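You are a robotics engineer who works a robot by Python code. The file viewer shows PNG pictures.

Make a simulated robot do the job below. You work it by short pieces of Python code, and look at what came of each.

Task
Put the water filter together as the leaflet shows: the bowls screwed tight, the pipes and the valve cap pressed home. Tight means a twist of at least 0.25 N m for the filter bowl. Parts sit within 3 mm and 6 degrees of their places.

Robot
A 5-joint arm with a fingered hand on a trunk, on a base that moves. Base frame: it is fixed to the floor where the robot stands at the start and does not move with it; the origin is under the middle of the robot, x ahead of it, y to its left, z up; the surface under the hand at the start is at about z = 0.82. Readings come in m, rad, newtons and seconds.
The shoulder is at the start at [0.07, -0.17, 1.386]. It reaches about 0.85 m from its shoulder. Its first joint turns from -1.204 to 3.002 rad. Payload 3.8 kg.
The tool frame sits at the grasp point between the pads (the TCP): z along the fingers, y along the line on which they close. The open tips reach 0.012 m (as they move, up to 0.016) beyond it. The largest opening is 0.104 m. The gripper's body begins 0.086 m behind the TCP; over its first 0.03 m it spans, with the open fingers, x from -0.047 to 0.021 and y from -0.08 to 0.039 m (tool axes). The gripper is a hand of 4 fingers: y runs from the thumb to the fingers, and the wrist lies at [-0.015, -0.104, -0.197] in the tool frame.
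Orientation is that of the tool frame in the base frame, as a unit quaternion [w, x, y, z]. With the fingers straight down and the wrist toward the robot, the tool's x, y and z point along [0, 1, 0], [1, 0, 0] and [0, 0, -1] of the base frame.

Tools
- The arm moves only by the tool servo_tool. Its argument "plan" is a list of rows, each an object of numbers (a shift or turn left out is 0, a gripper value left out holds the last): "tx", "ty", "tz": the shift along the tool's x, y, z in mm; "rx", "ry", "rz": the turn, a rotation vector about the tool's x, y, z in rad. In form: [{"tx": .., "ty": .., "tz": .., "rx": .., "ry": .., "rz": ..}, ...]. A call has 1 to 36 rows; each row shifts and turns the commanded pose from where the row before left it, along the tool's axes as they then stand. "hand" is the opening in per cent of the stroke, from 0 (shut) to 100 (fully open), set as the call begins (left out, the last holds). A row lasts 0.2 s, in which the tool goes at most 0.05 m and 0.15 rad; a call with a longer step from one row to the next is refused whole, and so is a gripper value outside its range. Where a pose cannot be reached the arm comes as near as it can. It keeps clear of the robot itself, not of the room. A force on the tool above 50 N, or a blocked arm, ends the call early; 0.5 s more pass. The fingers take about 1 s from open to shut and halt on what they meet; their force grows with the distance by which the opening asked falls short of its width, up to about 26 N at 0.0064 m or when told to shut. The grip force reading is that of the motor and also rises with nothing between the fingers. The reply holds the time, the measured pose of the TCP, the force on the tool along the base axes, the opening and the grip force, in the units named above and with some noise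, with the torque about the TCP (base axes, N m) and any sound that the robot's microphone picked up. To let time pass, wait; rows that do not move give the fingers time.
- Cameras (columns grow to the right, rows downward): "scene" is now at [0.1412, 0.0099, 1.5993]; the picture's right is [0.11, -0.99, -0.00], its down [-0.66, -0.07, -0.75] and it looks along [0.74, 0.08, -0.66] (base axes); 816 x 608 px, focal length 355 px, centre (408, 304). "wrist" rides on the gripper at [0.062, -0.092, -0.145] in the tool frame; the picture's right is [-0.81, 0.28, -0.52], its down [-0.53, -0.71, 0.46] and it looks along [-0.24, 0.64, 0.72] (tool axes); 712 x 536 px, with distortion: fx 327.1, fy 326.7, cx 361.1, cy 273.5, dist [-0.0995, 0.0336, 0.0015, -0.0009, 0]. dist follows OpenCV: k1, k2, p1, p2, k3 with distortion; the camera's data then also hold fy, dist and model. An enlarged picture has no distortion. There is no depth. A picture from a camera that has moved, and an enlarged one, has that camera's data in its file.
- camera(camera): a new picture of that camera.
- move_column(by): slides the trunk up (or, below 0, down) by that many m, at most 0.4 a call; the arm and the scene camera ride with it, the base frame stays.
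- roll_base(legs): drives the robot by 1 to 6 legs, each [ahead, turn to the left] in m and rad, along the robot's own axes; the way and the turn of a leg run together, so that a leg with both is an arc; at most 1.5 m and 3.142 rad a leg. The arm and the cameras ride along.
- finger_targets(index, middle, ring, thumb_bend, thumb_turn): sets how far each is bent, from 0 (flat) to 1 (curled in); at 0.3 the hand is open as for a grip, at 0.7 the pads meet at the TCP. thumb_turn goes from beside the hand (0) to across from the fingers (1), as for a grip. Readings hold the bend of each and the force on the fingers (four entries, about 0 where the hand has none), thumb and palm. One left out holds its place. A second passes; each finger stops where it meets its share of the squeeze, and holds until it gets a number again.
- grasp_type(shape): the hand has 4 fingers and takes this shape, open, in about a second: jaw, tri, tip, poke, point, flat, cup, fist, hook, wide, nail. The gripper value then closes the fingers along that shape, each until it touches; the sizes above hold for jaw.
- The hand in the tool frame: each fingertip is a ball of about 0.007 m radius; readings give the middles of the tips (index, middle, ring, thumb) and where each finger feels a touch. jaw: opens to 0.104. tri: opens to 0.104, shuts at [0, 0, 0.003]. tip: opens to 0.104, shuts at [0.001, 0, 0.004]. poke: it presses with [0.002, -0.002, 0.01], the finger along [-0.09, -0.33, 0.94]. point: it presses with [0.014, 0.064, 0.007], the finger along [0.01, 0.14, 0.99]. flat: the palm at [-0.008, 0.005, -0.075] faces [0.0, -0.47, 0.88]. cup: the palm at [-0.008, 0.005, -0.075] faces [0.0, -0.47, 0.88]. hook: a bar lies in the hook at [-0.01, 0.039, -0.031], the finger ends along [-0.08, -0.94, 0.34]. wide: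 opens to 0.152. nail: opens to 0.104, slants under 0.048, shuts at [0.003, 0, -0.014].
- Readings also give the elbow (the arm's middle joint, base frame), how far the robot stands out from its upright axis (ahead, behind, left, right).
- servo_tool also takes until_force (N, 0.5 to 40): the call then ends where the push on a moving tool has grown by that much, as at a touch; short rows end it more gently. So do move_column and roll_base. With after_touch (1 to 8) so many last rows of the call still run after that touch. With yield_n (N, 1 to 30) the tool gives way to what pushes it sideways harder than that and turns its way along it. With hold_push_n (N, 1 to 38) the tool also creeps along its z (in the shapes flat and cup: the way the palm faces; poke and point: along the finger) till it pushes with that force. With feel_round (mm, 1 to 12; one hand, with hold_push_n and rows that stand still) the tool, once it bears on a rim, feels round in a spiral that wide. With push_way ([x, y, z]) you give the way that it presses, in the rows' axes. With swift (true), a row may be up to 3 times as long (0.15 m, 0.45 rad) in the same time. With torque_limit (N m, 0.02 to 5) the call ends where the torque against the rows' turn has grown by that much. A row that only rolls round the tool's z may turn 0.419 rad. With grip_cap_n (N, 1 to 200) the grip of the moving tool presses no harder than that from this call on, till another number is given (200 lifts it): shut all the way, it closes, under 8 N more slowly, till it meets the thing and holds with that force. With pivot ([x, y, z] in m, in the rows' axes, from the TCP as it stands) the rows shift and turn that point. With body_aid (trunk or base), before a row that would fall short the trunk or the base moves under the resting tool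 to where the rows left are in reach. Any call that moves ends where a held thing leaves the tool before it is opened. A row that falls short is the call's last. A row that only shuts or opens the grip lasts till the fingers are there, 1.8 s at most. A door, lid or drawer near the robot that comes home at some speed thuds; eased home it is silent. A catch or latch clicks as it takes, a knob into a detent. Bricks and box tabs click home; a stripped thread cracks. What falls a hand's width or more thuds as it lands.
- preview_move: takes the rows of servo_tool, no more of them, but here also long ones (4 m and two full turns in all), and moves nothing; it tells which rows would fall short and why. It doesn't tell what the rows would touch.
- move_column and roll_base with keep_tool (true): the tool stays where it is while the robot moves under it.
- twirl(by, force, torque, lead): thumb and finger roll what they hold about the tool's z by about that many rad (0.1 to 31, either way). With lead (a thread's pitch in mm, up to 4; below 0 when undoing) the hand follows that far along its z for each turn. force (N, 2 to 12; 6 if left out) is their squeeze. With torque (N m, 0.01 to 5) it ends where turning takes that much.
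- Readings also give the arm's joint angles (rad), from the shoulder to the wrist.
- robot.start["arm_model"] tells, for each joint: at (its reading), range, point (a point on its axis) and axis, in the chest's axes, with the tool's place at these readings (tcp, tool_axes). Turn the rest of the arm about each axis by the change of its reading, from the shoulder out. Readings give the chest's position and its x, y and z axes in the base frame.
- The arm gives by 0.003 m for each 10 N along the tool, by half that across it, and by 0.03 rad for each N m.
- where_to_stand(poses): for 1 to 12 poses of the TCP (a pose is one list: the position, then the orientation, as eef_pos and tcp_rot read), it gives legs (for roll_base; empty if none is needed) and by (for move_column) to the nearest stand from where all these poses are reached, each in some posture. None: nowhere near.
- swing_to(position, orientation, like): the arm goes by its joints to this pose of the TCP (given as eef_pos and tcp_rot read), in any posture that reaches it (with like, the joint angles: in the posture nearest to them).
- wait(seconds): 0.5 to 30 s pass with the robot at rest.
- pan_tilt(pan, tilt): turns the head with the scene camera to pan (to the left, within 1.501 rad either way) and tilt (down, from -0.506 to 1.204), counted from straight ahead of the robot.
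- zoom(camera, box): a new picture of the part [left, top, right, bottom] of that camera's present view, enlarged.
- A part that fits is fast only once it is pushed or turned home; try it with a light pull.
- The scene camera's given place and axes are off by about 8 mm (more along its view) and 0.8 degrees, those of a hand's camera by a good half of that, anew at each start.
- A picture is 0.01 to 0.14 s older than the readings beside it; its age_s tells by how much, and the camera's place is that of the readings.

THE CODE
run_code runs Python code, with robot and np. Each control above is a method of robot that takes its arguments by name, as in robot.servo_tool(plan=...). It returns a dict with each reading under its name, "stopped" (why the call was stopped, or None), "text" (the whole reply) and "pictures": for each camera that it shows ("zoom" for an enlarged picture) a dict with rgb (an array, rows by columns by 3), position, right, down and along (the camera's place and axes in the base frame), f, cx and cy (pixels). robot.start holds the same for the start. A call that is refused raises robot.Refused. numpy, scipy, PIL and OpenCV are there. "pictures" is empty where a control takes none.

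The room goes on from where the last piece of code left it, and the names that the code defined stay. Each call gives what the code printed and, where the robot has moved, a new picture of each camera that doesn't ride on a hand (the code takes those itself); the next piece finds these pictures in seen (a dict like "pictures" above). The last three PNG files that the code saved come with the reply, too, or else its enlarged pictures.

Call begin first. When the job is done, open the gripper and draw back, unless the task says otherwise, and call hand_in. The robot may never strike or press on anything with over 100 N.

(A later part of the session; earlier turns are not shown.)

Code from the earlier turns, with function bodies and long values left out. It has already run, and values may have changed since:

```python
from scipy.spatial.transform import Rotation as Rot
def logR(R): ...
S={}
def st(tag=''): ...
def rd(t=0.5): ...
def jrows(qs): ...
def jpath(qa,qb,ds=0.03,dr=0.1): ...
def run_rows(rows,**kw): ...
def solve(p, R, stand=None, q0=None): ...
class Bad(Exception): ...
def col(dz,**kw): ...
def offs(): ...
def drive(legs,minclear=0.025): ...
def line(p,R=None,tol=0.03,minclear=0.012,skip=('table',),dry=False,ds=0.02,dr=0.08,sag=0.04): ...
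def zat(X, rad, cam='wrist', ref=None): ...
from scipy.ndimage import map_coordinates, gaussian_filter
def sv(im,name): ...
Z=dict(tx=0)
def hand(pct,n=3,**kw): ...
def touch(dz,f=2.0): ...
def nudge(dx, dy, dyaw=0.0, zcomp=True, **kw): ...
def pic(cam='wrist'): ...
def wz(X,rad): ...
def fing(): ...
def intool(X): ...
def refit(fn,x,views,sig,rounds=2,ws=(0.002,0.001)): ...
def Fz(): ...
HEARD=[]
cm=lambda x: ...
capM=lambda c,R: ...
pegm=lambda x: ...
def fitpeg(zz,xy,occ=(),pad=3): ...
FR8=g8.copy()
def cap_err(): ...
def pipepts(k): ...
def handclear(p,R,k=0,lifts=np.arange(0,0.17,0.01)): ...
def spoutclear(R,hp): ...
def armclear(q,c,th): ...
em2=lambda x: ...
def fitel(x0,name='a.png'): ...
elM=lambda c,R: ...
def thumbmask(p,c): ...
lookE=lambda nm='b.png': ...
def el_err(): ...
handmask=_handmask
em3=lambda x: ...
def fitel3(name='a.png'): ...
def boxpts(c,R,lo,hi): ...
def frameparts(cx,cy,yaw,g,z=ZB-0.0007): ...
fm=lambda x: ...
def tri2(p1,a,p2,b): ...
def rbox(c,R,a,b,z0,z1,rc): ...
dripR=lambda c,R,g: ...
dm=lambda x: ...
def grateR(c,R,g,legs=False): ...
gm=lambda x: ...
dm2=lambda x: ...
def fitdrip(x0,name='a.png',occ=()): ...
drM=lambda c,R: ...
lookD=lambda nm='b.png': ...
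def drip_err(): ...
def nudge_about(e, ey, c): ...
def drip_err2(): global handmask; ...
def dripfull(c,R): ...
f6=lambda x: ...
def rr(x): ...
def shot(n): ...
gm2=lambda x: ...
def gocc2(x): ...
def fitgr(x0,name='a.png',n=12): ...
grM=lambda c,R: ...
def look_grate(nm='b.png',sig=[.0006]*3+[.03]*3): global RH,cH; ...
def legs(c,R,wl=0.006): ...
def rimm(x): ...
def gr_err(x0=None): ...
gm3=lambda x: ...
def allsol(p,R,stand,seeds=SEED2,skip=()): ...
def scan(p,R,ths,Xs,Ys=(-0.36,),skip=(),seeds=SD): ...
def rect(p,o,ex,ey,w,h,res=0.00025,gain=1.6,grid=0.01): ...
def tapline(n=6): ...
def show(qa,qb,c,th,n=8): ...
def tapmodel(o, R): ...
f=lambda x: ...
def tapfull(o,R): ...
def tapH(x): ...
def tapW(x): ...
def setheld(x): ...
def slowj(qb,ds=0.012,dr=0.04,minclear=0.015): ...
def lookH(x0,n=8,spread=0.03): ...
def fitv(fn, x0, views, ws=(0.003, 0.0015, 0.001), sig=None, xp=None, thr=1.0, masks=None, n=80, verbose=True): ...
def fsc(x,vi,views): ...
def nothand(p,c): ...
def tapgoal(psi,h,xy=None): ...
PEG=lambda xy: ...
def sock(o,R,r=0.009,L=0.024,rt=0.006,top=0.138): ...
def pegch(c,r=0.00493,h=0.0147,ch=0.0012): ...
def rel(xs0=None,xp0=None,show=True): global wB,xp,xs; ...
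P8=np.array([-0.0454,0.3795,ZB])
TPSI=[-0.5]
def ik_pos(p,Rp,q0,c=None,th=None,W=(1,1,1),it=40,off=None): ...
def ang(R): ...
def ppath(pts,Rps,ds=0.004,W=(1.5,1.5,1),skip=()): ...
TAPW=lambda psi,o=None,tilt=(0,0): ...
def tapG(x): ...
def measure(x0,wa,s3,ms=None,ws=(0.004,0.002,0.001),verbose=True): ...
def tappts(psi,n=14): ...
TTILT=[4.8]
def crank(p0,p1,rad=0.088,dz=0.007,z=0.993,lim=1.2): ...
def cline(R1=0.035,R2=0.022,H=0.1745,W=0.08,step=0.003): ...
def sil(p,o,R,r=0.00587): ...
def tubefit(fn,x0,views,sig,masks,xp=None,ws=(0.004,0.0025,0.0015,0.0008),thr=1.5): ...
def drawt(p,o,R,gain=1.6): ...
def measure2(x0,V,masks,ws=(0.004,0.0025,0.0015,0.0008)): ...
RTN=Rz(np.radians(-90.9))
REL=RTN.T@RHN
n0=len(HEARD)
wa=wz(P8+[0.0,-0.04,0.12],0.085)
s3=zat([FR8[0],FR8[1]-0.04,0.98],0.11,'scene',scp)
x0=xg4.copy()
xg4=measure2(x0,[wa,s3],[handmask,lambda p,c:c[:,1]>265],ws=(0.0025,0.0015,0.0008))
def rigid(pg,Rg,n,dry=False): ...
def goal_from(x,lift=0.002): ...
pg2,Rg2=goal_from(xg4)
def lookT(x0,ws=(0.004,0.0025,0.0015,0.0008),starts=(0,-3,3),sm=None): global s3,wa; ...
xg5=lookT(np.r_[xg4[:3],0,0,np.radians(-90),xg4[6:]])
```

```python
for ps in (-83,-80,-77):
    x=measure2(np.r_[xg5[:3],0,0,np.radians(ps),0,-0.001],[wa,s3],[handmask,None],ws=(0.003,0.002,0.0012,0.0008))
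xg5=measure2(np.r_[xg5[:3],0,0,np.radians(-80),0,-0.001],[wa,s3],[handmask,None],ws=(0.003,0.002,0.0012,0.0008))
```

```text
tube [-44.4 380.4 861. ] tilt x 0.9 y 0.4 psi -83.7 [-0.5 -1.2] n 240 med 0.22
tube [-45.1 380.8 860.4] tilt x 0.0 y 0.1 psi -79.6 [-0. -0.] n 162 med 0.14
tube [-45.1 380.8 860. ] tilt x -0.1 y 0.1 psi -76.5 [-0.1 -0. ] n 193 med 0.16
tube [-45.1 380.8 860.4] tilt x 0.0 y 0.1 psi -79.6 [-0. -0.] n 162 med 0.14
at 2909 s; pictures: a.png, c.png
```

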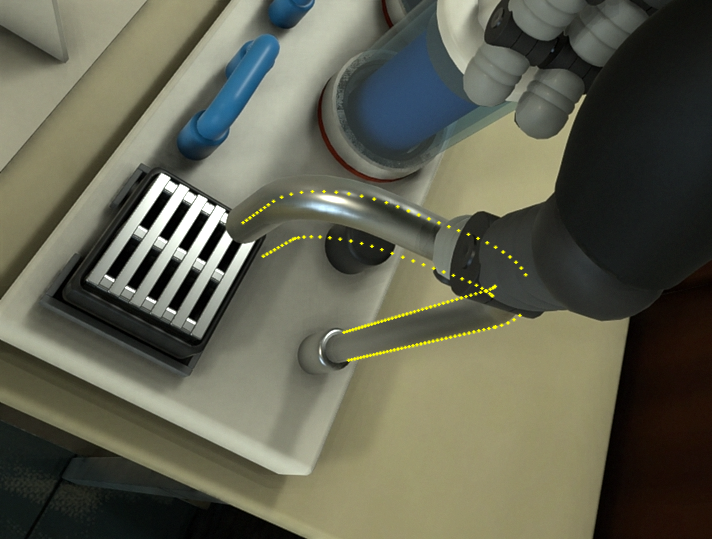

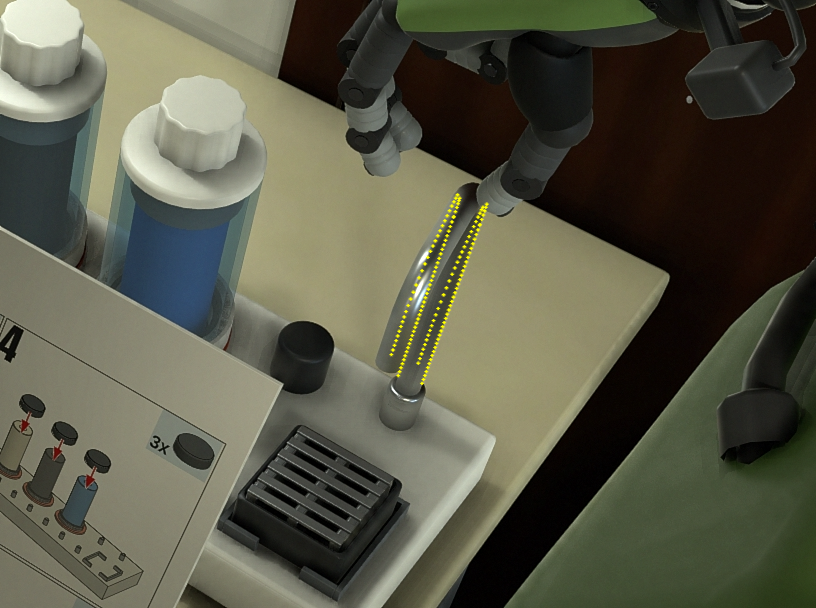

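```python
xg5=measure2(np.r_[xg5[:3],0,0,np.radians(-84),0,-0.001],[wa,s3],[handmask,None],ws=(0.002,0.0012,0.0008))
TPSI[0]=-84; TTILT[0]=0
o,Rw=tapG(xg5); g=o+Rw@[0.058,0,0.1745]; print(g)
line([g[0]-0.002,g[1],1.066],180,skip=('table',),minclear=0.008); st()
touch(S['p'][2]-(g[2]+0.002),2.0); rd(); st(); fing(); print(intool(g))
```

```text
tube [-44.7 380.7 860.2] tilt x 0.4 y 0.3 psi -83.6 [-0.4 -0.5] n 225 med 0.18
[-0.0374  0.3217  1.0342]
 p [ -38.9  320.4 1064.6] yaw 179.8 tilt 0.4 F [-0.7, 0.6, -0.5] T [0.0, -0.01, 0.01] open 0.0315 gf 0.2 | chest [ 0.226 -0.381  1.473] th 179.7 q [-0.93  1.48  0.86  0.71  1.48] 
 p [ -39.9  320.3 1037.5] yaw 179.8 tilt 0.4 F [0.35, -0.36, 0.13] T [-0.03, 0.04, 0.01] open 0.0315 gf 0.0 | chest [ 0.226 -0.381  1.443] th 179.7 q [-0.93  1.48  0.86  0.71  1.48] 
  touch None ff [0.1, 0.0, 0.0, 0.0, 0.0, 0.0] tips [[9.2, 23.0, 3.9], [-9.5, 23.0, 3.9], [-25.0, -7.8, -55.7], [0.2, -23.7, 2.6]]
[-0.0014 -0.0025  0.0033]
at 2913 s; pictures: scene, a.png, c.png
```

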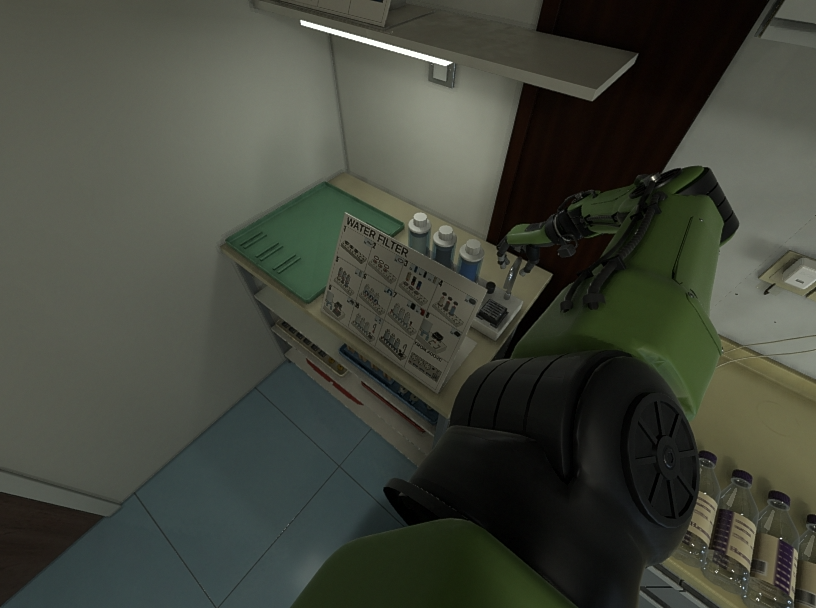

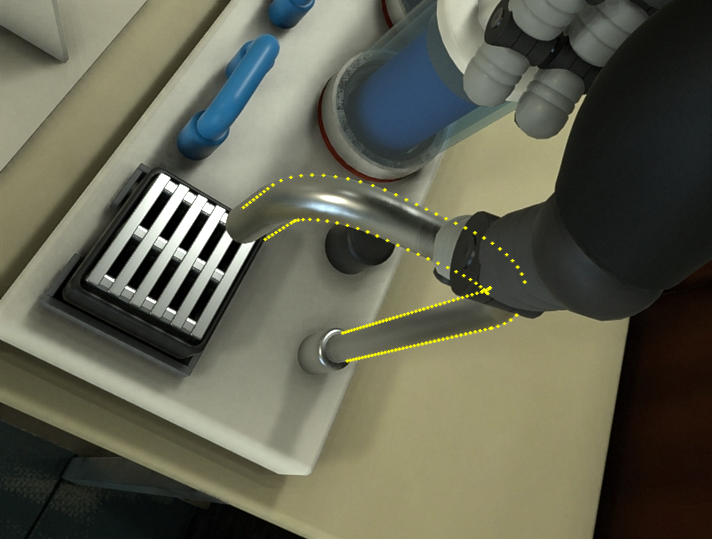

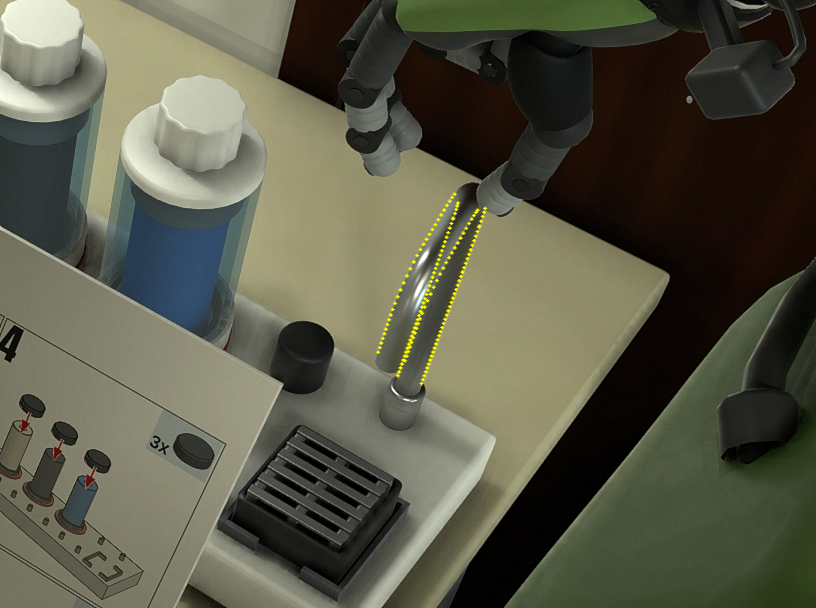

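```python
pS=S['p'].copy(); RS=S['R'].copy(); n1=len(HEARD)
wa0=wz(P8+[0.0,-0.04,0.12],0.085); scp=pic('scene'); s30=zat([FR8[0],FR8[1]-0.04,0.98],0.11,'scene',scp)
for dx in (0.008,0.0105,0.0125,0.0145,0.0165,0.0185):
    qs,wst,an=ppath([pS+[-dx,0,0]],[RS],ds=0.004,skip=('tap',)); run_rows(jrows(qs)+[Z]); rd(); st(); print('   ',S['r']['finger forces'],S['r'].get('touch'))
    if np.linalg.norm(S['r']['mean force'])>2.6 or len(HEARD)>n1: break
scp=pic('scene'); s31=zat([FR8[0],FR8[1]-0.04,0.98],0.11,'scene',scp)
sv(np.hstack([drawt(s30,*tapG(xg5))[:,200:620],drawt(s31,*tapG(xg5))[:,200:620]]),'/tmp/c.png')
```

```text
p [ -46.7  319.8 1035.9] yaw 179.2 tilt 0.6 F [-0.07, -0.23, 0.02] T [-0.02, 0.02, 0.0] open 0.0315 gf 0.0 | chest [ 0.226 -0.381  1.442] th 179.7 q [-0.92  1.49  0.88  0.68  1.48] 
    [0.0, 0.0, 0.0, 0.0, 0.0, 0.0] None
 p [ -49.3  321.9 1037.8] yaw 178.8 tilt 1.1 F [-1.06, -0.14, -0.12] T [-0.04, 0.01, 0.01] open 0.031 gf 0.1 | chest [ 0.228 -0.38   1.442] th 179.7 q [-0.93  1.5   0.88  0.67  1.5 ] 
    [0.0, 0.1, 0.1, 0.0, 0.9, 0.1] [None, None, None, [0.0011, -0.0177, 0.0025]]
   >> heard : pop
 p [ -52.6  319.9 1037.2] yaw 178.8 tilt 1.1 F [0.08, -0.17, 0.32] T [0.03, -0.03, -0.04] open 0.0321 gf 0.0 | chest [ 0.227 -0.38   1.442] th 179.7 q [-0.93  1.51  0.89  0.66  1.51] 
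    [0.1, 0.1, 0.1, 0.1, 0.0, 0.0] None
at 2917 s; pictures: scene, c.png
```

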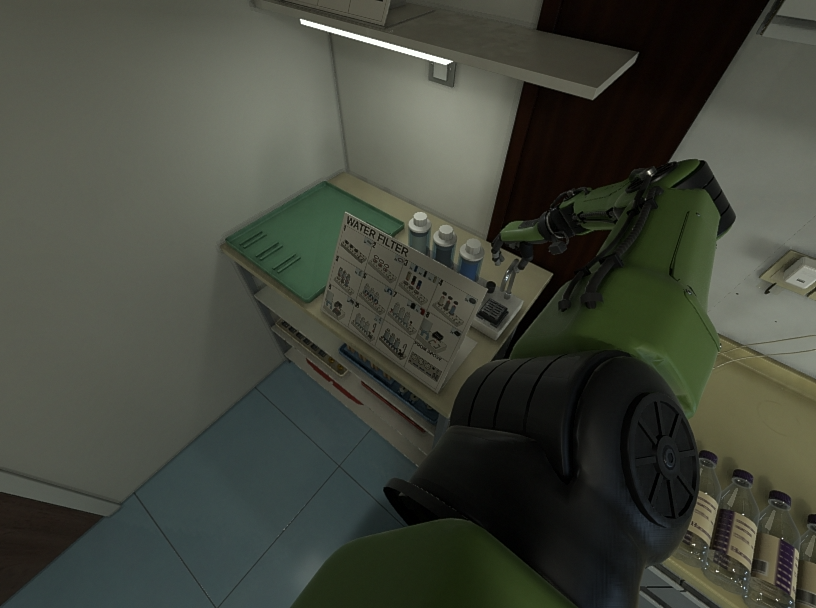

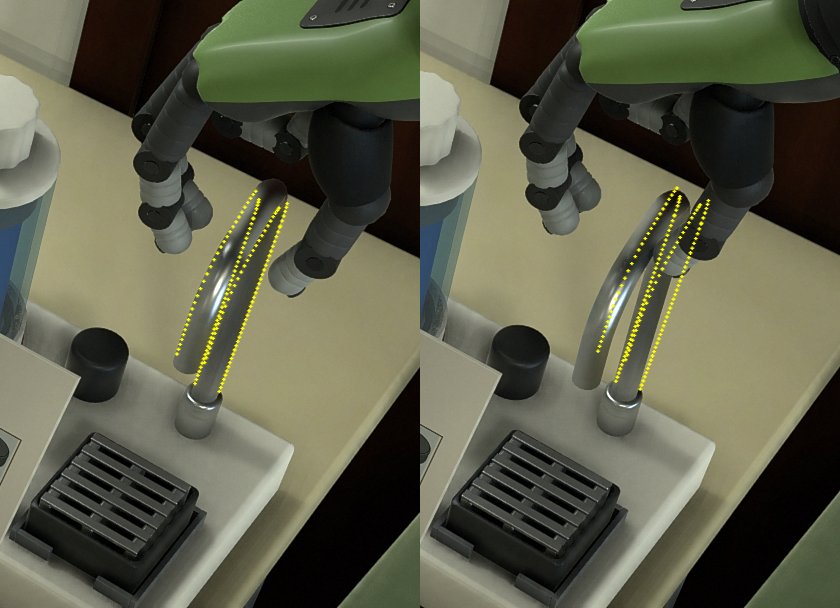

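```python
def lookT(x0,starts=(0,-3,3,-6,6),sm=None,ws=(0.003,0.002,0.0012,0.0008)):
    global wa,s3
    wa=wz(P8+[0.0,-0.04,0.12],0.085); scp=pic('scene'); s3=zat([FR8[0],FR8[1]-0.04,0.98],0.11,'scene',scp)
    return refit(x0,starts,sm,ws)
import io,contextlib
def tscore(x):
    sc=0
    for p,m in ((wa,handmask),(s3,None)):
        o,R=tapG(x)
        if m is None: o=o+p['right']*x[6]+p['down']*x[7]
        c,N,ok,_=sil(p,o,R)
        if m is not None: ok=ok&m(p,c)
        I=[np.stack([map_coordinates(np.log(p['sm'][...,k]+12),[(c+t*N)[:,1],(c+t*N)[:,0]],order=1) for k in range(3)],-1) for t in (-1.2,1.2)]
        D=I[1]-I[0]; g=(np.abs(D.mean(-1))*0.4+np.linalg.norm(D-D.mean(-1,keepdims=True),axis=-1)*2)*100
        sc+=np.minimum(g[ok],8).sum()
    return sc
def refit(x0,starts,sm=None,ws=(0.003,0.002,0.0012,0.0008)):
    out=[]
    for dpsi in starts:
        for dt in (0,-1.5,1.5):
            x=np.array(x0,float); x[5]+=np.radians(dpsi); x[3]+=np.radians(dt)
            with contextlib.redirect_stdout(io.StringIO()): x=measure2(x,[wa,s3],[handmask,sm],ws=ws)
            out.append((tscore(x),x))
    out.sort(key=lambda o:-o[0]); print([(round(o[0]),np.degrees(o[1][3:6]).round(1).tolist()) for o in out[:5]])
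    return measure2(out[0][1],[wa,s3],[handmask,sm],ws=ws[-2:])
qs,wst,an=ppath([S['p']+[0.002,0,0]],[RS],ds=0.004,skip=('tap',)); run_rows(jrows(qs)+[Z]); rd(1)
xg6=lookT(np.r_[xg5[:3],0.08,-0.02,np.radians(-88),0,-0.001],starts=(0,-3,3))
```

```text
[(1716, [4.0, -0.7, -84.8]), (1583, [4.1, -1.0, -84.8]), (1540, [5.3, -0.3, -86.9]), (1528, [4.3, -0.7, -93.3]), (1510, [4.4, -0.8, -89.9])]
tube [-45.2 380.9 860.1] tilt x 4.4 y -0.6 psi -84.7 [-0.1  1.4] n 191 med 0.19
at 2919 s; pictures: scene, a.png, c.png
```

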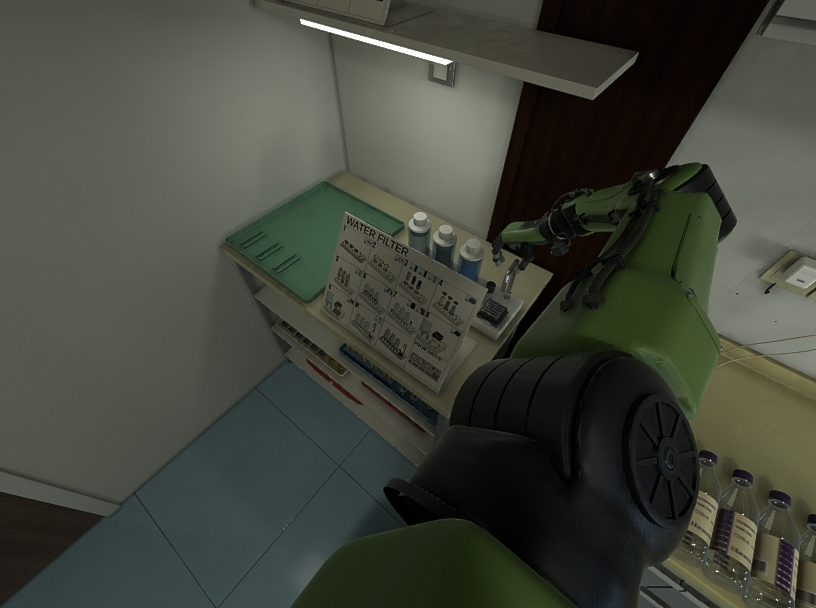

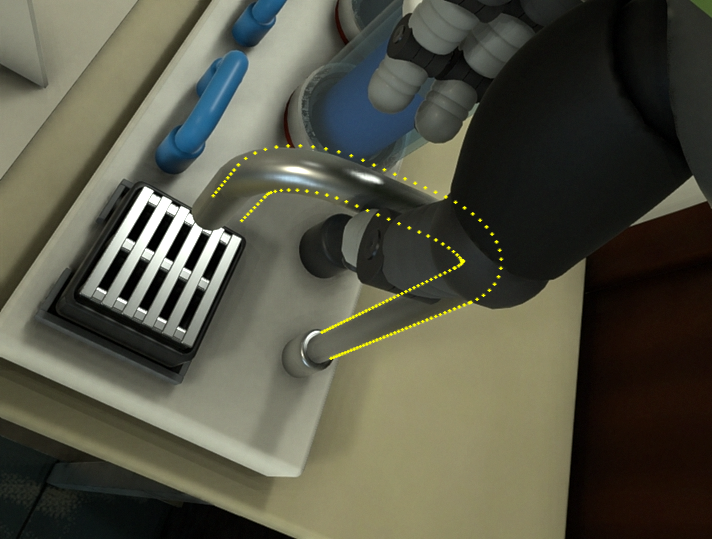

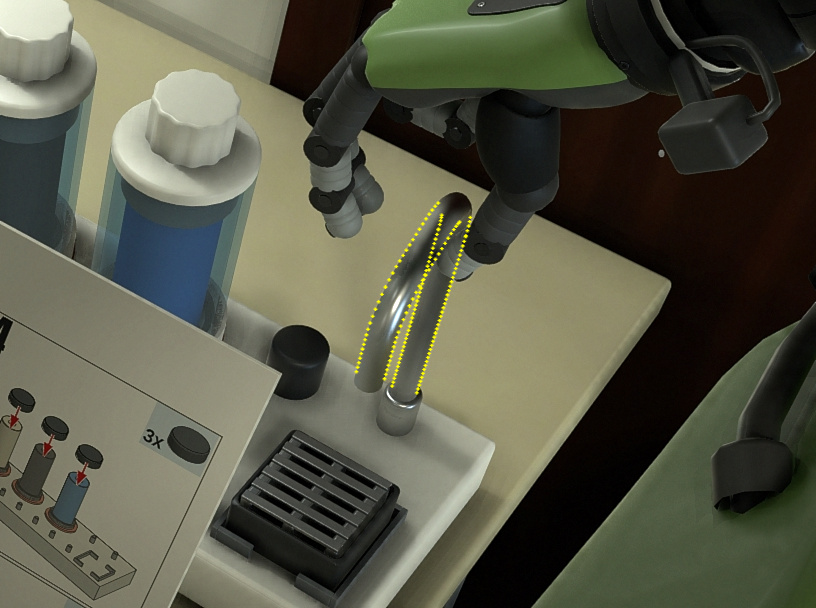

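```python
qs,wst,an=ppath([S['p']+[0.006,0,0]],[RS],ds=0.004,skip=('tap',)); run_rows(jrows(qs)+[Z]); col(0.022); rd(1)
xg6=lookT(np.r_[xg6[:6],0,-0.001],starts=(0,-2,2))
o,Rw=tapG(xg6); SG=0.041; g=o+Rw@[SG,0,0.1745]; TPSI[0]=np.degrees(xg6[5]); TTILT[0]=np.degrees(xg6[3])
Rg=Rw@REL; pg_=g+Rg@[0,0.0025,-0.0035]; print(pg_)
line([pg_[0],pg_[1],1.058],Rg,skip=('table',),minclear=0.006)
e=pg_-S['p']; print(e)
if np.hypot(*e[:2])>0.0012: nudge(e[0],e[1])
st(); touch(S['p'][2]-pg_[2],2.0); rd(); st(); print(intool(g))
```

```text
[(1947, [5.9, 0.3, -84.0]), (1887, [5.0, 0.2, -84.1]), (1804, [4.2, -0.1, -84.0]), (1630, [3.3, -1.0, -83.5]), (1610, [5.6, -0.4, -86.0])]
tube [-44.  381.3 861. ] tilt x 5.9 y 0.3 psi -84.0 [-0.7 -0.6] n 208 med 0.20
[-0.0414  0.3222  1.0339]
[-0.0003 -0.     -0.0252]
 p [ -41.1  322.2 1059.1] yaw -174.2 tilt 5.6 F [0.1, 0.0, 0.4] T [-0.01, 0.0, -0.01] open 0.0321 gf 0.1 | chest [ 0.227 -0.381  1.472] th 179.7 q [-0.92  1.48  0.89  0.67  1.34] 
 p [ -43.8  322.2 1033.8] yaw -174.2 tilt 5.6 F [-0.06, 0.13, -0.29] T [0.01, -0.01, -0.01] open 0.0321 gf 0.1 | chest [ 0.225 -0.381  1.444] th 179.7 q [-0.92  1.48  0.89  0.67  1.34] 
[ 0.0002 -0.0049  0.0035]
at 2927 s; pictures: scene, a.png, c.png
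```

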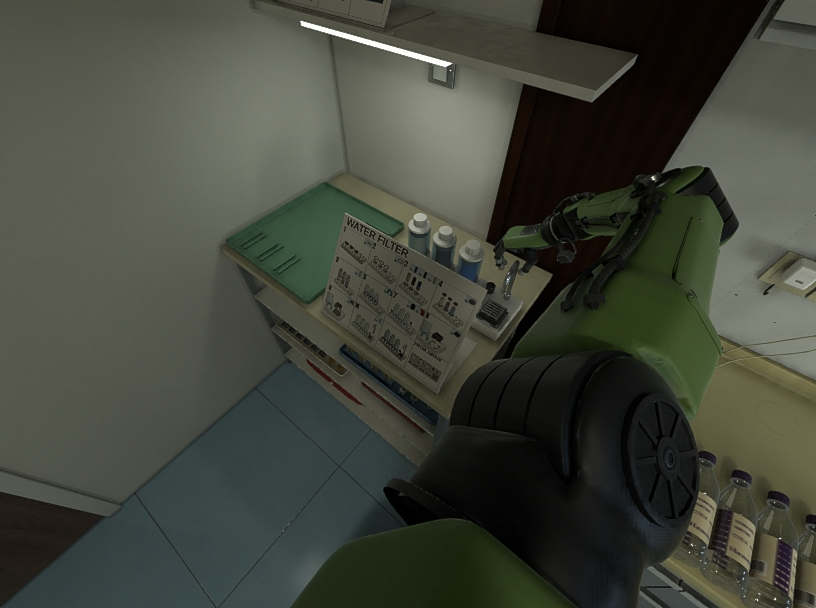

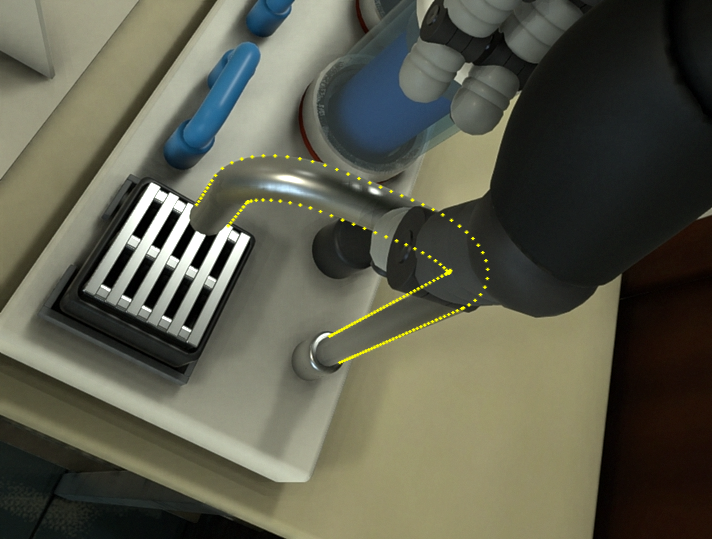

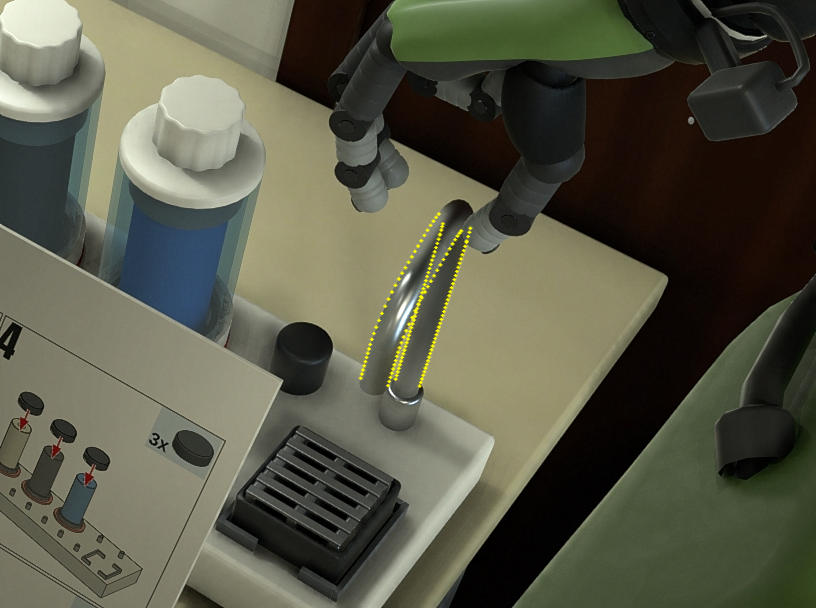

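```python
n1=len(HEARD)
hand(18,3); hand(0,5,grip_cap_n=3.5); rd(); st(); fing()
col(0.004); rd(); st(); fing(); print(HEARD[n1:])
P8s=P8.copy()
def measure2(x0,V,masks,ws=(0.004,0.0025,0.0015,0.0008)):
    def fn(x,vi):
        o,R=tapG(x); p=V[vi]
        if np.linalg.norm(p['position']-P8)>0.55: o=o+p['right']*x[6]+p['down']*x[7]
        return o,R
    x=tubefit(fn,x0,V,[0.0015,0.0015,0.0015,0.1,0.1,0.3,0.003,0.003],masks,xp=np.r_[P8+[0.0005,0.0013,-0.001+LIFT[0]],x0[3:6],0,-0.001],ws=ws)
    for vi,p in enumerate(V[:3]): sv(drawt(p,*fn(x,vi)),'/tmp/%s.png'%'acb'[vi])
    return x
LIFT=[0.004]
xg7=lookT(np.r_[xg6[:3]+[0,0,0.004],xg6[3:6],0,-0.001],starts=(0,-3,3),sm=lambda p,c:c[:,1]>255)
```

```text
p [ -43.8  322.1 1033.8] yaw -174.2 tilt 5.6 F [0.17, 0.26, 0.29] T [0.02, -0.01, 0.02] open 0.0059 gf 4.1 | chest [ 0.225 -0.381  1.444] th 179.7 q [-0.92  1.48  0.89  0.67  1.34] 
  touch [[0.0096, 0.0052, 0.0038], [-0.0077, 0.0055, 0.0042], None, [0.0, -0.0062, 0.003]] ff [2.1, 2.4, 0.0, 0.0, 4.7, 0.1] tips [[9.6, 10.4, 4.1], [-7.9, 11.2, 4.9], [-25.1, -6.1, -61.2], [0.1, -12.3, 2.7]]
 p [ -43.3  323.2 1036.7] yaw -174.0 tilt 5.5 F [-0.01, 0.03, -0.93] T [0.01, -0.01, 0.02] open 0.0058 gf 3.7 | chest [ 0.226 -0.381  1.448] th 179.7 q [-0.93  1.48  0.88  0.68  1.34] 
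  touch [[0.009, 0.0045, 0.0037], [-0.0079, 0.0049, 0.0037], None, [-0.0001, -0.0069, 0.0031]] ff [2.1, 2.4, 0.1, 0.0, 4.4, 0.0] tips [[9.6, 10.4, 4.1], [-7.9, 11.2, 4.9], [-25.1, -6.1, -61.2], [0.1, -12.3, 2.7]]
[]
[(1925, [5.7, -0.1, -83.9]), (1923, [5.7, -0.1, -83.9]), (1913, [5.7, -0.1, -84.0]), (1828, [5.3, -0.3, -83.8]), (1691, [6.2, 0.6, -82.4])]
tube [-44.4 380.5 864.5] tilt x 5.7 y -0.1 psi -84.0 [-0.1 -1.6] n 194 med 0.21
at 2932 s; pictures: scene, a.png, c.png
```

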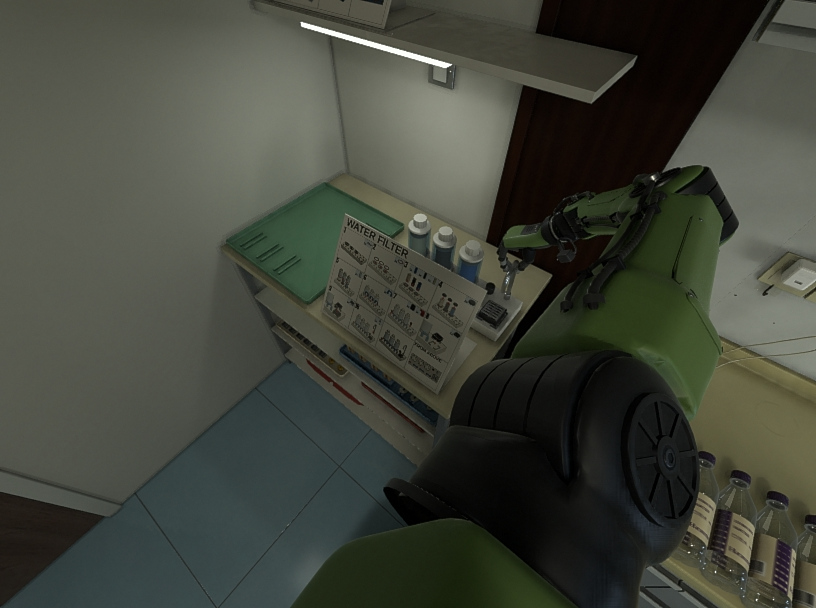

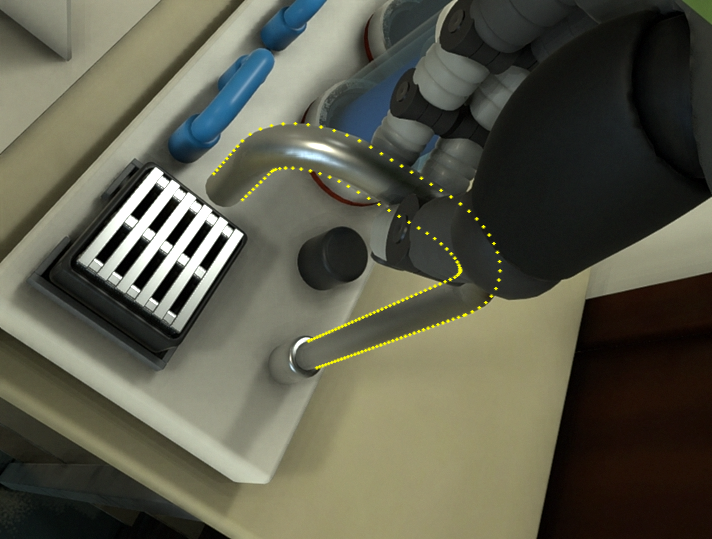

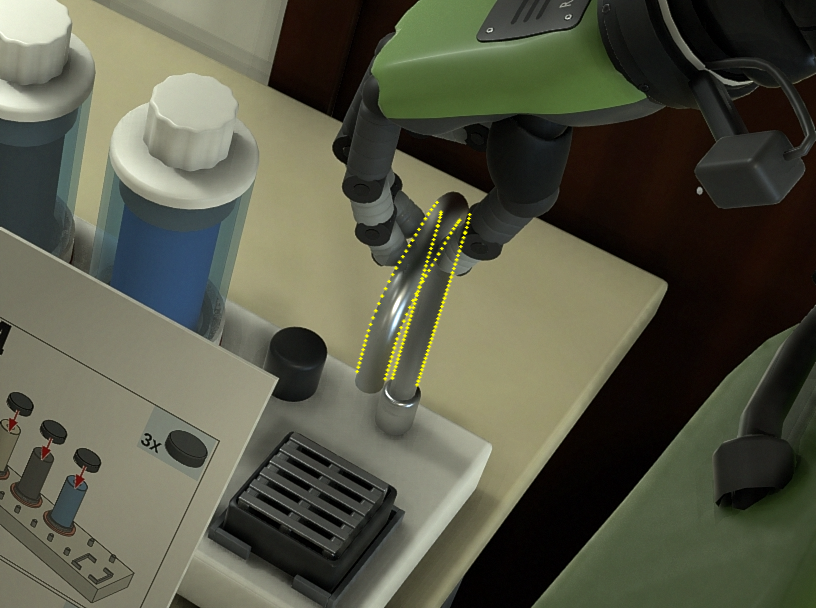

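```python
pg2,Rg2=goal_from(xg7,lift=0.001); print(pg2-S['p'],np.degrees(logR(Rg2@S['R'].T))); rigid(pg2,Rg2,9,dry=True); print()
rigid(pg2,Rg2,9); fing(); print(HEARD[n1:])
LIFT[0]=0.005
xg8=lookT(np.r_[xg7[:3]+[0,0,0.001],0,0,np.radians(-90),0,-0.001],starts=(0,-3,3),sm=lambda p,c:c[:,1]>245)
```

```text
[-0.0046  0.0167  0.0058] [-5.6604  0.4147 -6.8687]
-3.4 -3.0 -3.1 -3.2 -3.3 -3.4 -3.5 -3.6 -3.7 
 p [ -44.   325.1 1037.3] yaw -174.6 tilt 5.2 F [-0.22, -0.08, -0.41] T [0.05, 0.03, 0.01] open 0.0041 gf 3.2 | chest [ 0.227 -0.38   1.446] th 179.7 q [-0.92  1.48  0.87  0.68  1.35] 
 p [ -45.4  326.2 1039. ] yaw -175.8 tilt 4.2 F [0.02, 0.14, -0.24] T [-0.04, 0.0, -0.02] open 0.0041 gf 3.5 | chest [ 0.227 -0.381  1.442] th 179.7 q [-0.92  1.49  0.86  0.7   1.39] 
 p [ -44.9  329.6 1038.4] yaw -176.3 tilt 3.7 F [-0.44, 0.12, -0.73] T [0.02, 0.03, 0.0] open 0.0045 gf 3.6 | chest [ 0.227 -0.38   1.439] th 179.7 q [-0.93  1.5   0.85  0.71  1.4 ] 
 p [ -46.5  329.7 1038.6] yaw -177.4 tilt 2.5 F [0.05, -0.19, -0.77] T [0.04, 0.01, -0.03] open 0.0046 gf 3.4 | chest [ 0.227 -0.38   1.433] th 179.7 q [-0.93  1.51  0.83  0.74  1.44] 
 p [ -44.6  330.8 1039.4] yaw -177.9 tilt 2.5 F [0.36, -0.02, -0.85] T [-0.01, 0.02, -0.01] open 0.005 gf 3.7 | chest [ 0.227 -0.38   1.433] th 179.7 q [-0.93  1.51  0.82  0.74  1.45] 
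 p [ -46.7  334.1 1041.4] yaw -178.4 tilt 1.6 F [-0.23, 0.03, -0.85] T [-0.01, -0.03, 0.02] open 0.005 gf 3.9 | chest [ 0.227 -0.38   1.429] th 179.7 q [-0.92  1.51  0.8   0.77  1.47] 
 p [ -46.5  335.2 1041.8] yaw -179.3 tilt 1.1 F [-0.42, -0.2, -1.05] T [0.02, 0.05, -0.01] open 0.005 gf 3.1 | chest [ 0.226 -0.38   1.426] th 179.7 q [-0.92  1.52  0.79  0.77  1.49] 
 p [ -46.2  335.6 1041. ] yaw 179.8 tilt 0.0 F [0.13, -0.36, -0.81] T [0.01, -0.04, 0.01] open 0.0051 gf 3.4 | chest [ 0.227 -0.381  1.422] th 179.7 q [-0.92  1.52  0.78  0.79  1.52] 
 p [ -48.2  340.1 1042.7] yaw 179.3 tilt 0.0 F [0.46, 0.08, -0.65] T [0.02, -0.02, 0.0] open 0.0051 gf 3.2 | chest [ 0.226 -0.38   1.419] th 179.7 q [-0.92  1.52  0.77  0.8   1.53] 
  touch [[0.0089, 0.0046, 0.0042], [-0.0088, 0.0046, 0.0038], None, [0.0, -0.0071, 0.0032]] ff [2.1, 2.4, 0.1, 0.0, 4.7, 0.1] tips [[9.7, 11.1, 4.4], [-8.5, 11.6, 5.4], [-25.1, -6.1, -61.2], [0.6, -12.9, 3.8]]
[]
[(1867, [-0.1, 0.0, -90.7]), (1864, [-0.2, 0.0, -90.7]), (1849, [-1.0, -0.3, -90.5]), (1753, [-1.5, -0.7, -90.4]), (1706, [-0.3, 0.1, -92.3])]
tube [-45.  379.9 865.4] tilt x -0.1 y -0.0 psi -90.6 [ 0.4 -1.3] n 183 med 0.23
at 2948 s; pictures: scene, a.png, c.png
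```

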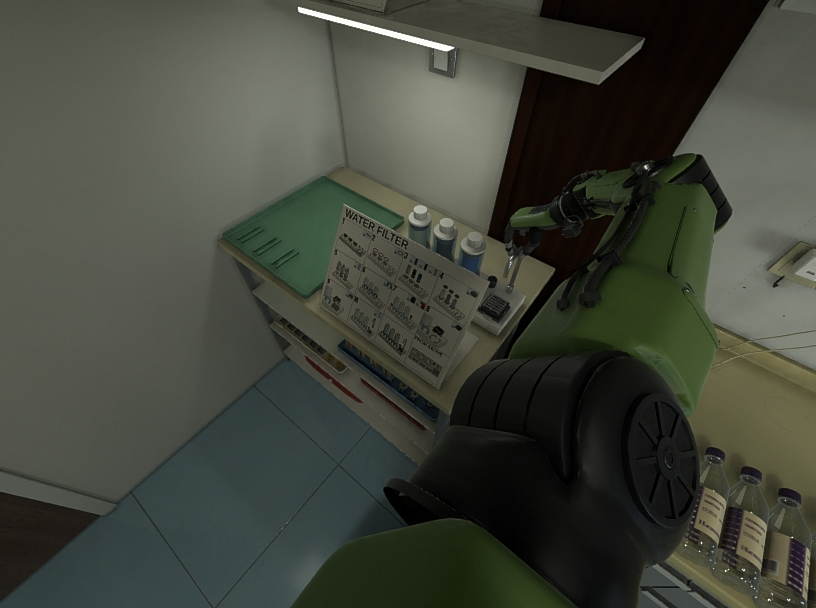

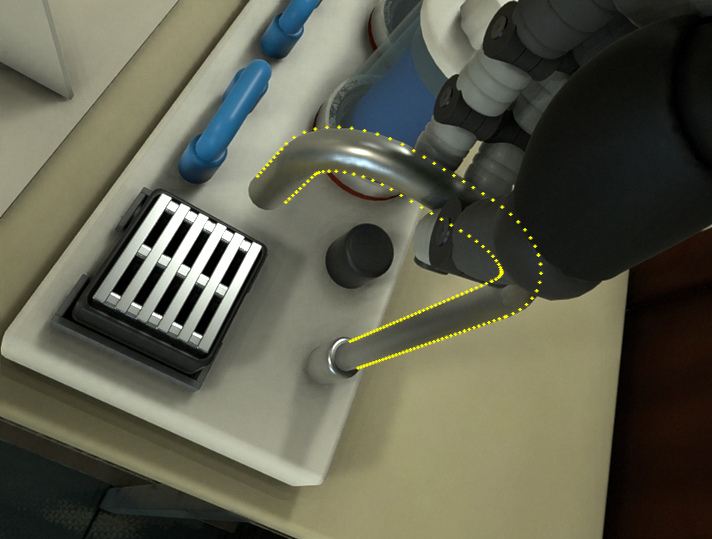

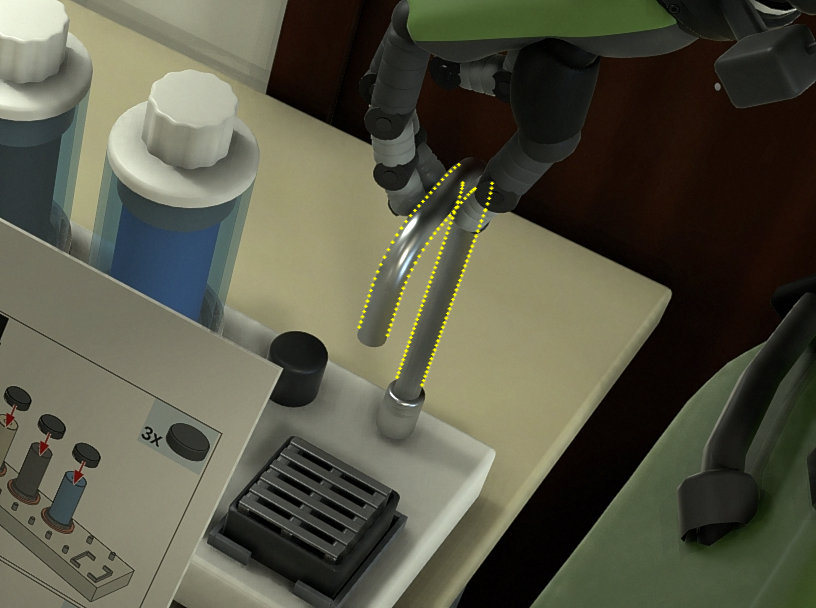

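```python
n1=len(HEARD)
for k in range(10):
    col(-0.001); rd(); st()
    if len(HEARD)>n1 or Fz()>6: break
fing(); print(HEARD[n1:])
```

```text
p [ -47.6  340.6 1041.9] yaw 179.3 tilt 0.0 F [0.25, -0.04, -1.02] T [-0.02, -0.01, -0.01] open 0.0051 gf 2.7 | chest [ 0.227 -0.38   1.416] th 179.7 q [-0.92  1.53  0.76  0.81  1.53] 
 p [ -48.5  340.3 1040.6] yaw 179.3 tilt 0.0 F [0.02, -0.47, -0.44] T [-0.01, -0.01, -0.01] open 0.0063 gf 3.9 | chest [ 0.227 -0.38   1.416] th 179.7 q [-0.92  1.53  0.76  0.8   1.53] 
 p [ -48.3  340.7 1039.3] yaw 179.5 tilt 0.1 F [-0.06, 0.14, -0.67] T [0.02, 0.02, 0.0] open 0.0038 gf 3.0 | chest [ 0.227 -0.381  1.412] th 179.7 q [-0.92  1.53  0.76  0.81  1.54] 
 p [ -48.3  341.1 1038.8] yaw 179.2 tilt 0.0 F [-0.03, 0.1, -0.35] T [0.03, -0.01, 0.0] open 0.0042 gf 3.8 | chest [ 0.227 -0.381  1.412] th 179.7 q [-0.92  1.53  0.76  0.81  1.53] 
 p [ -46.6  339.6 1037. ] yaw 179.2 tilt 0.0 F [-0.73, 0.25, 0.53] T [-0.04, 0.0, 0.01] open 0.006 gf 3.3 | chest [ 0.226 -0.38   1.413] th 179.7 q [-0.92  1.53  0.76  0.8   1.53] 
 p [ -46.4  339.4 1036.6] yaw 179.2 tilt 0.2 F [-0.85, 0.43, 2.05] T [0.0, -0.01, 0.0] open 0.0058 gf 3.6 | chest [ 0.226 -0.381  1.413] th 179.7 q [-0.92  1.53  0.77  0.8   1.53] 
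   >> heard : snap
 p [ -46.7  340.2 1036.5] yaw 179.2 tilt 0.0 F [-1.68, 0.37, 2.53] T [0.0, 0.01, 0.01] open 0.0067 gf 4.0 | chest [ 0.227 -0.383  1.409] th 179.7 q [-0.92  1.53  0.76  0.81  1.54] 
  touch [[0.0087, 0.0048, 0.0033], [-0.0093, 0.0051, 0.0032], None, [0.0009, -0.0069, 0.0022]] ff [1.9, 1.9, 0.0, 0.0, 4.9, 0.1] tips [[8.8, 10.4, 4.1], [-8.8, 12.1, 4.0], [-25.1, -6.1, -61.2], [0.1, -12.8, 3.1]]
[(2955.7, 'snap')]
at 2956 s; pictures: scene
```

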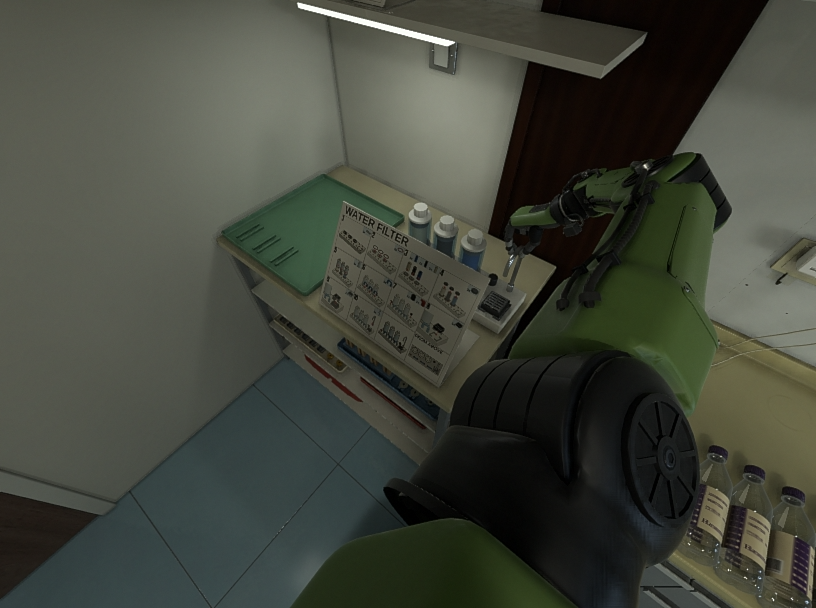

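```python
hand(32,4); rd(); st(); fing(); print(HEARD[n1:])
col(0.045); rd(3); st()
LIFT[0]=0
xg9=lookT(np.r_[xg8[:2],0.8605,0,0,np.radians(-90.5),0,-0.001],starts=(0,-3,3)); print(HEARD[n1:])
```

```text
p [ -47.9  339.8 1035.9] yaw 179.2 tilt 0.0 F [-0.26, 0.23, 0.12] T [-0.01, 0.02, 0.03] open 0.0315 gf 0.1 | chest [ 0.226 -0.381  1.41 ] th 179.7 q [-0.92  1.53  0.76  0.8   1.53] 
  touch None ff [0.0, 0.0, 0.0, 0.0, 0.0, 0.0] tips [[8.8, 24.6, 3.6], [-8.7, 24.4, 4.1], [-24.9, -7.9, -54.6], [0.7, -25.1, 3.0]]
[(2955.7, 'snap')]
 p [ -48.1  340.2 1078.7] yaw 179.2 tilt 0.0 F [-0.02, -0.07, -0.1] T [-0.03, 0.01, 0.0] open 0.0315 gf 0.1 | chest [ 0.226 -0.381  1.455] th 179.7 q [-0.92  1.53  0.76  0.8   1.53] 
[(2106, [0.9, 0.4, -90.7]), (2104, [0.9, 0.4, -90.7]), (2068, [0.6, 0.4, -90.7]), (1955, [-0.1, 0.1, -90.6]), (1926, [0.9, 0.6, -92.9])]
tube [-44.7 379.8 860.1] tilt x 0.7 y 0.4 psi -90.7 [ 0.3 -1.8] n 242 med 0.20
[(2955.7, 'snap')]
at 2962 s; pictures: scene, a.png, c.png
```

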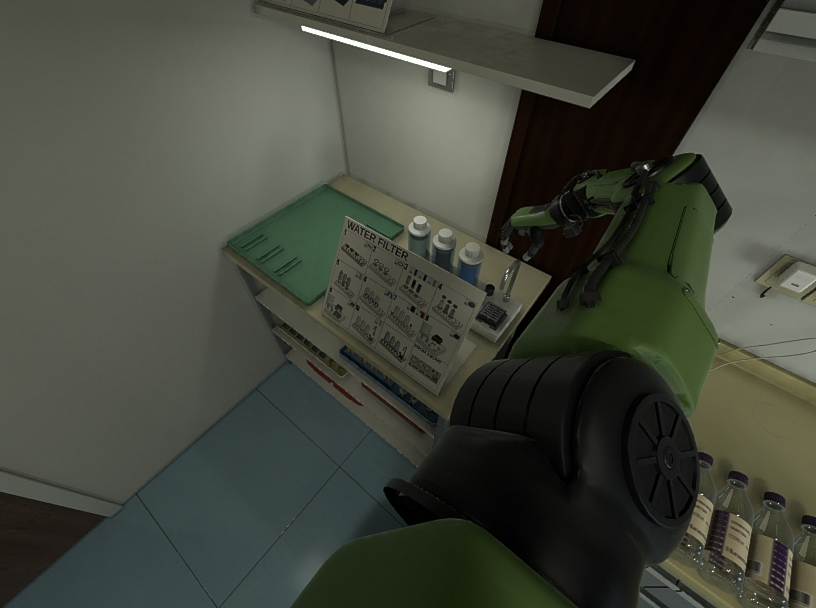

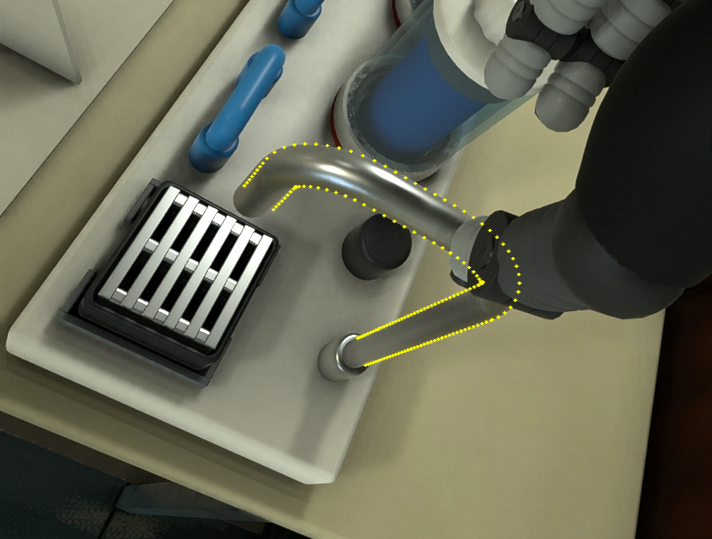

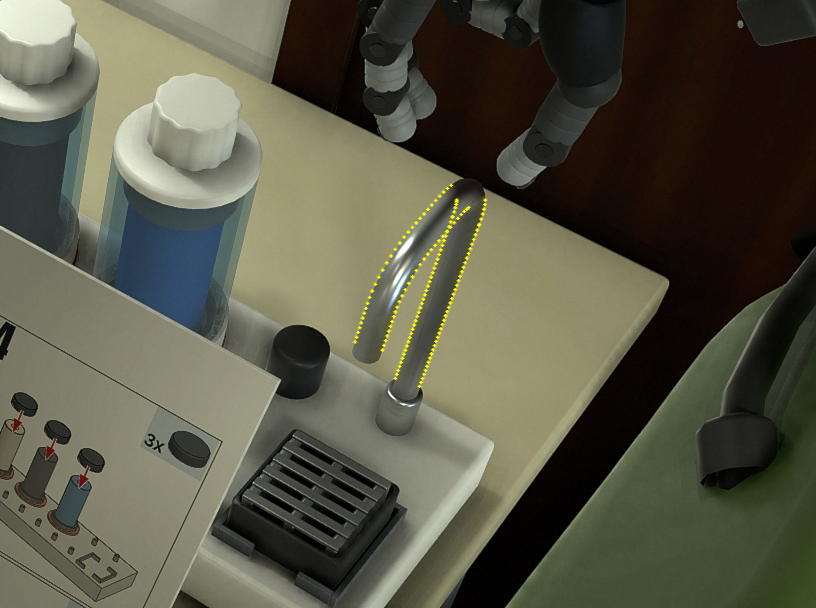

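```python
TPSI[0]=-90.7; TTILT[0]=0
col(1.483-S['c'][2]); st()
drive([[0.17,0]],minclear=0.02); st()
w1=wz([-0.2,0.32,0.9],0.2)
sv(np.clip(w1['rgb']*1.3,0,255).astype(np.uint8),'/tmp/a.png')
scp=pic('scene'); sL=zat([-0.245,0.09,0.935],0.17,'scene',scp); sv(np.clip(sL['rgb']*1.8,0,255).astype(np.uint8),'/tmp/b.png')
sM=zat([-0.14,0.05,0.87],0.085,'scene',scp); sv(np.clip(sM['rgb']*1.8,0,255).astype(np.uint8),'/tmp/c.png')
```

```text
p [ -48.4  340.9 1107.5] yaw 179.2 tilt 0.0 F [0.0, -0.6, -0.4] T [-0.01, -0.03, 0.0] open 0.0315 gf 0.1 | chest [ 0.226 -0.38   1.482] th 179.7 q [-0.92  1.53  0.76  0.81  1.53] 
 p [-222.2  343.3 1107.9] yaw 179.1 tilt 0.1 F [0.3, 0.8, 0.1] T [-0.02, -0.02, 0.02] open 0.0315 gf 0.2 | chest [ 0.051 -0.38   1.482] th 179.5 q [-0.92  1.53  0.76  0.81  1.53]
at 2966 s; pictures: scene, a.png, b.png, c.png
```

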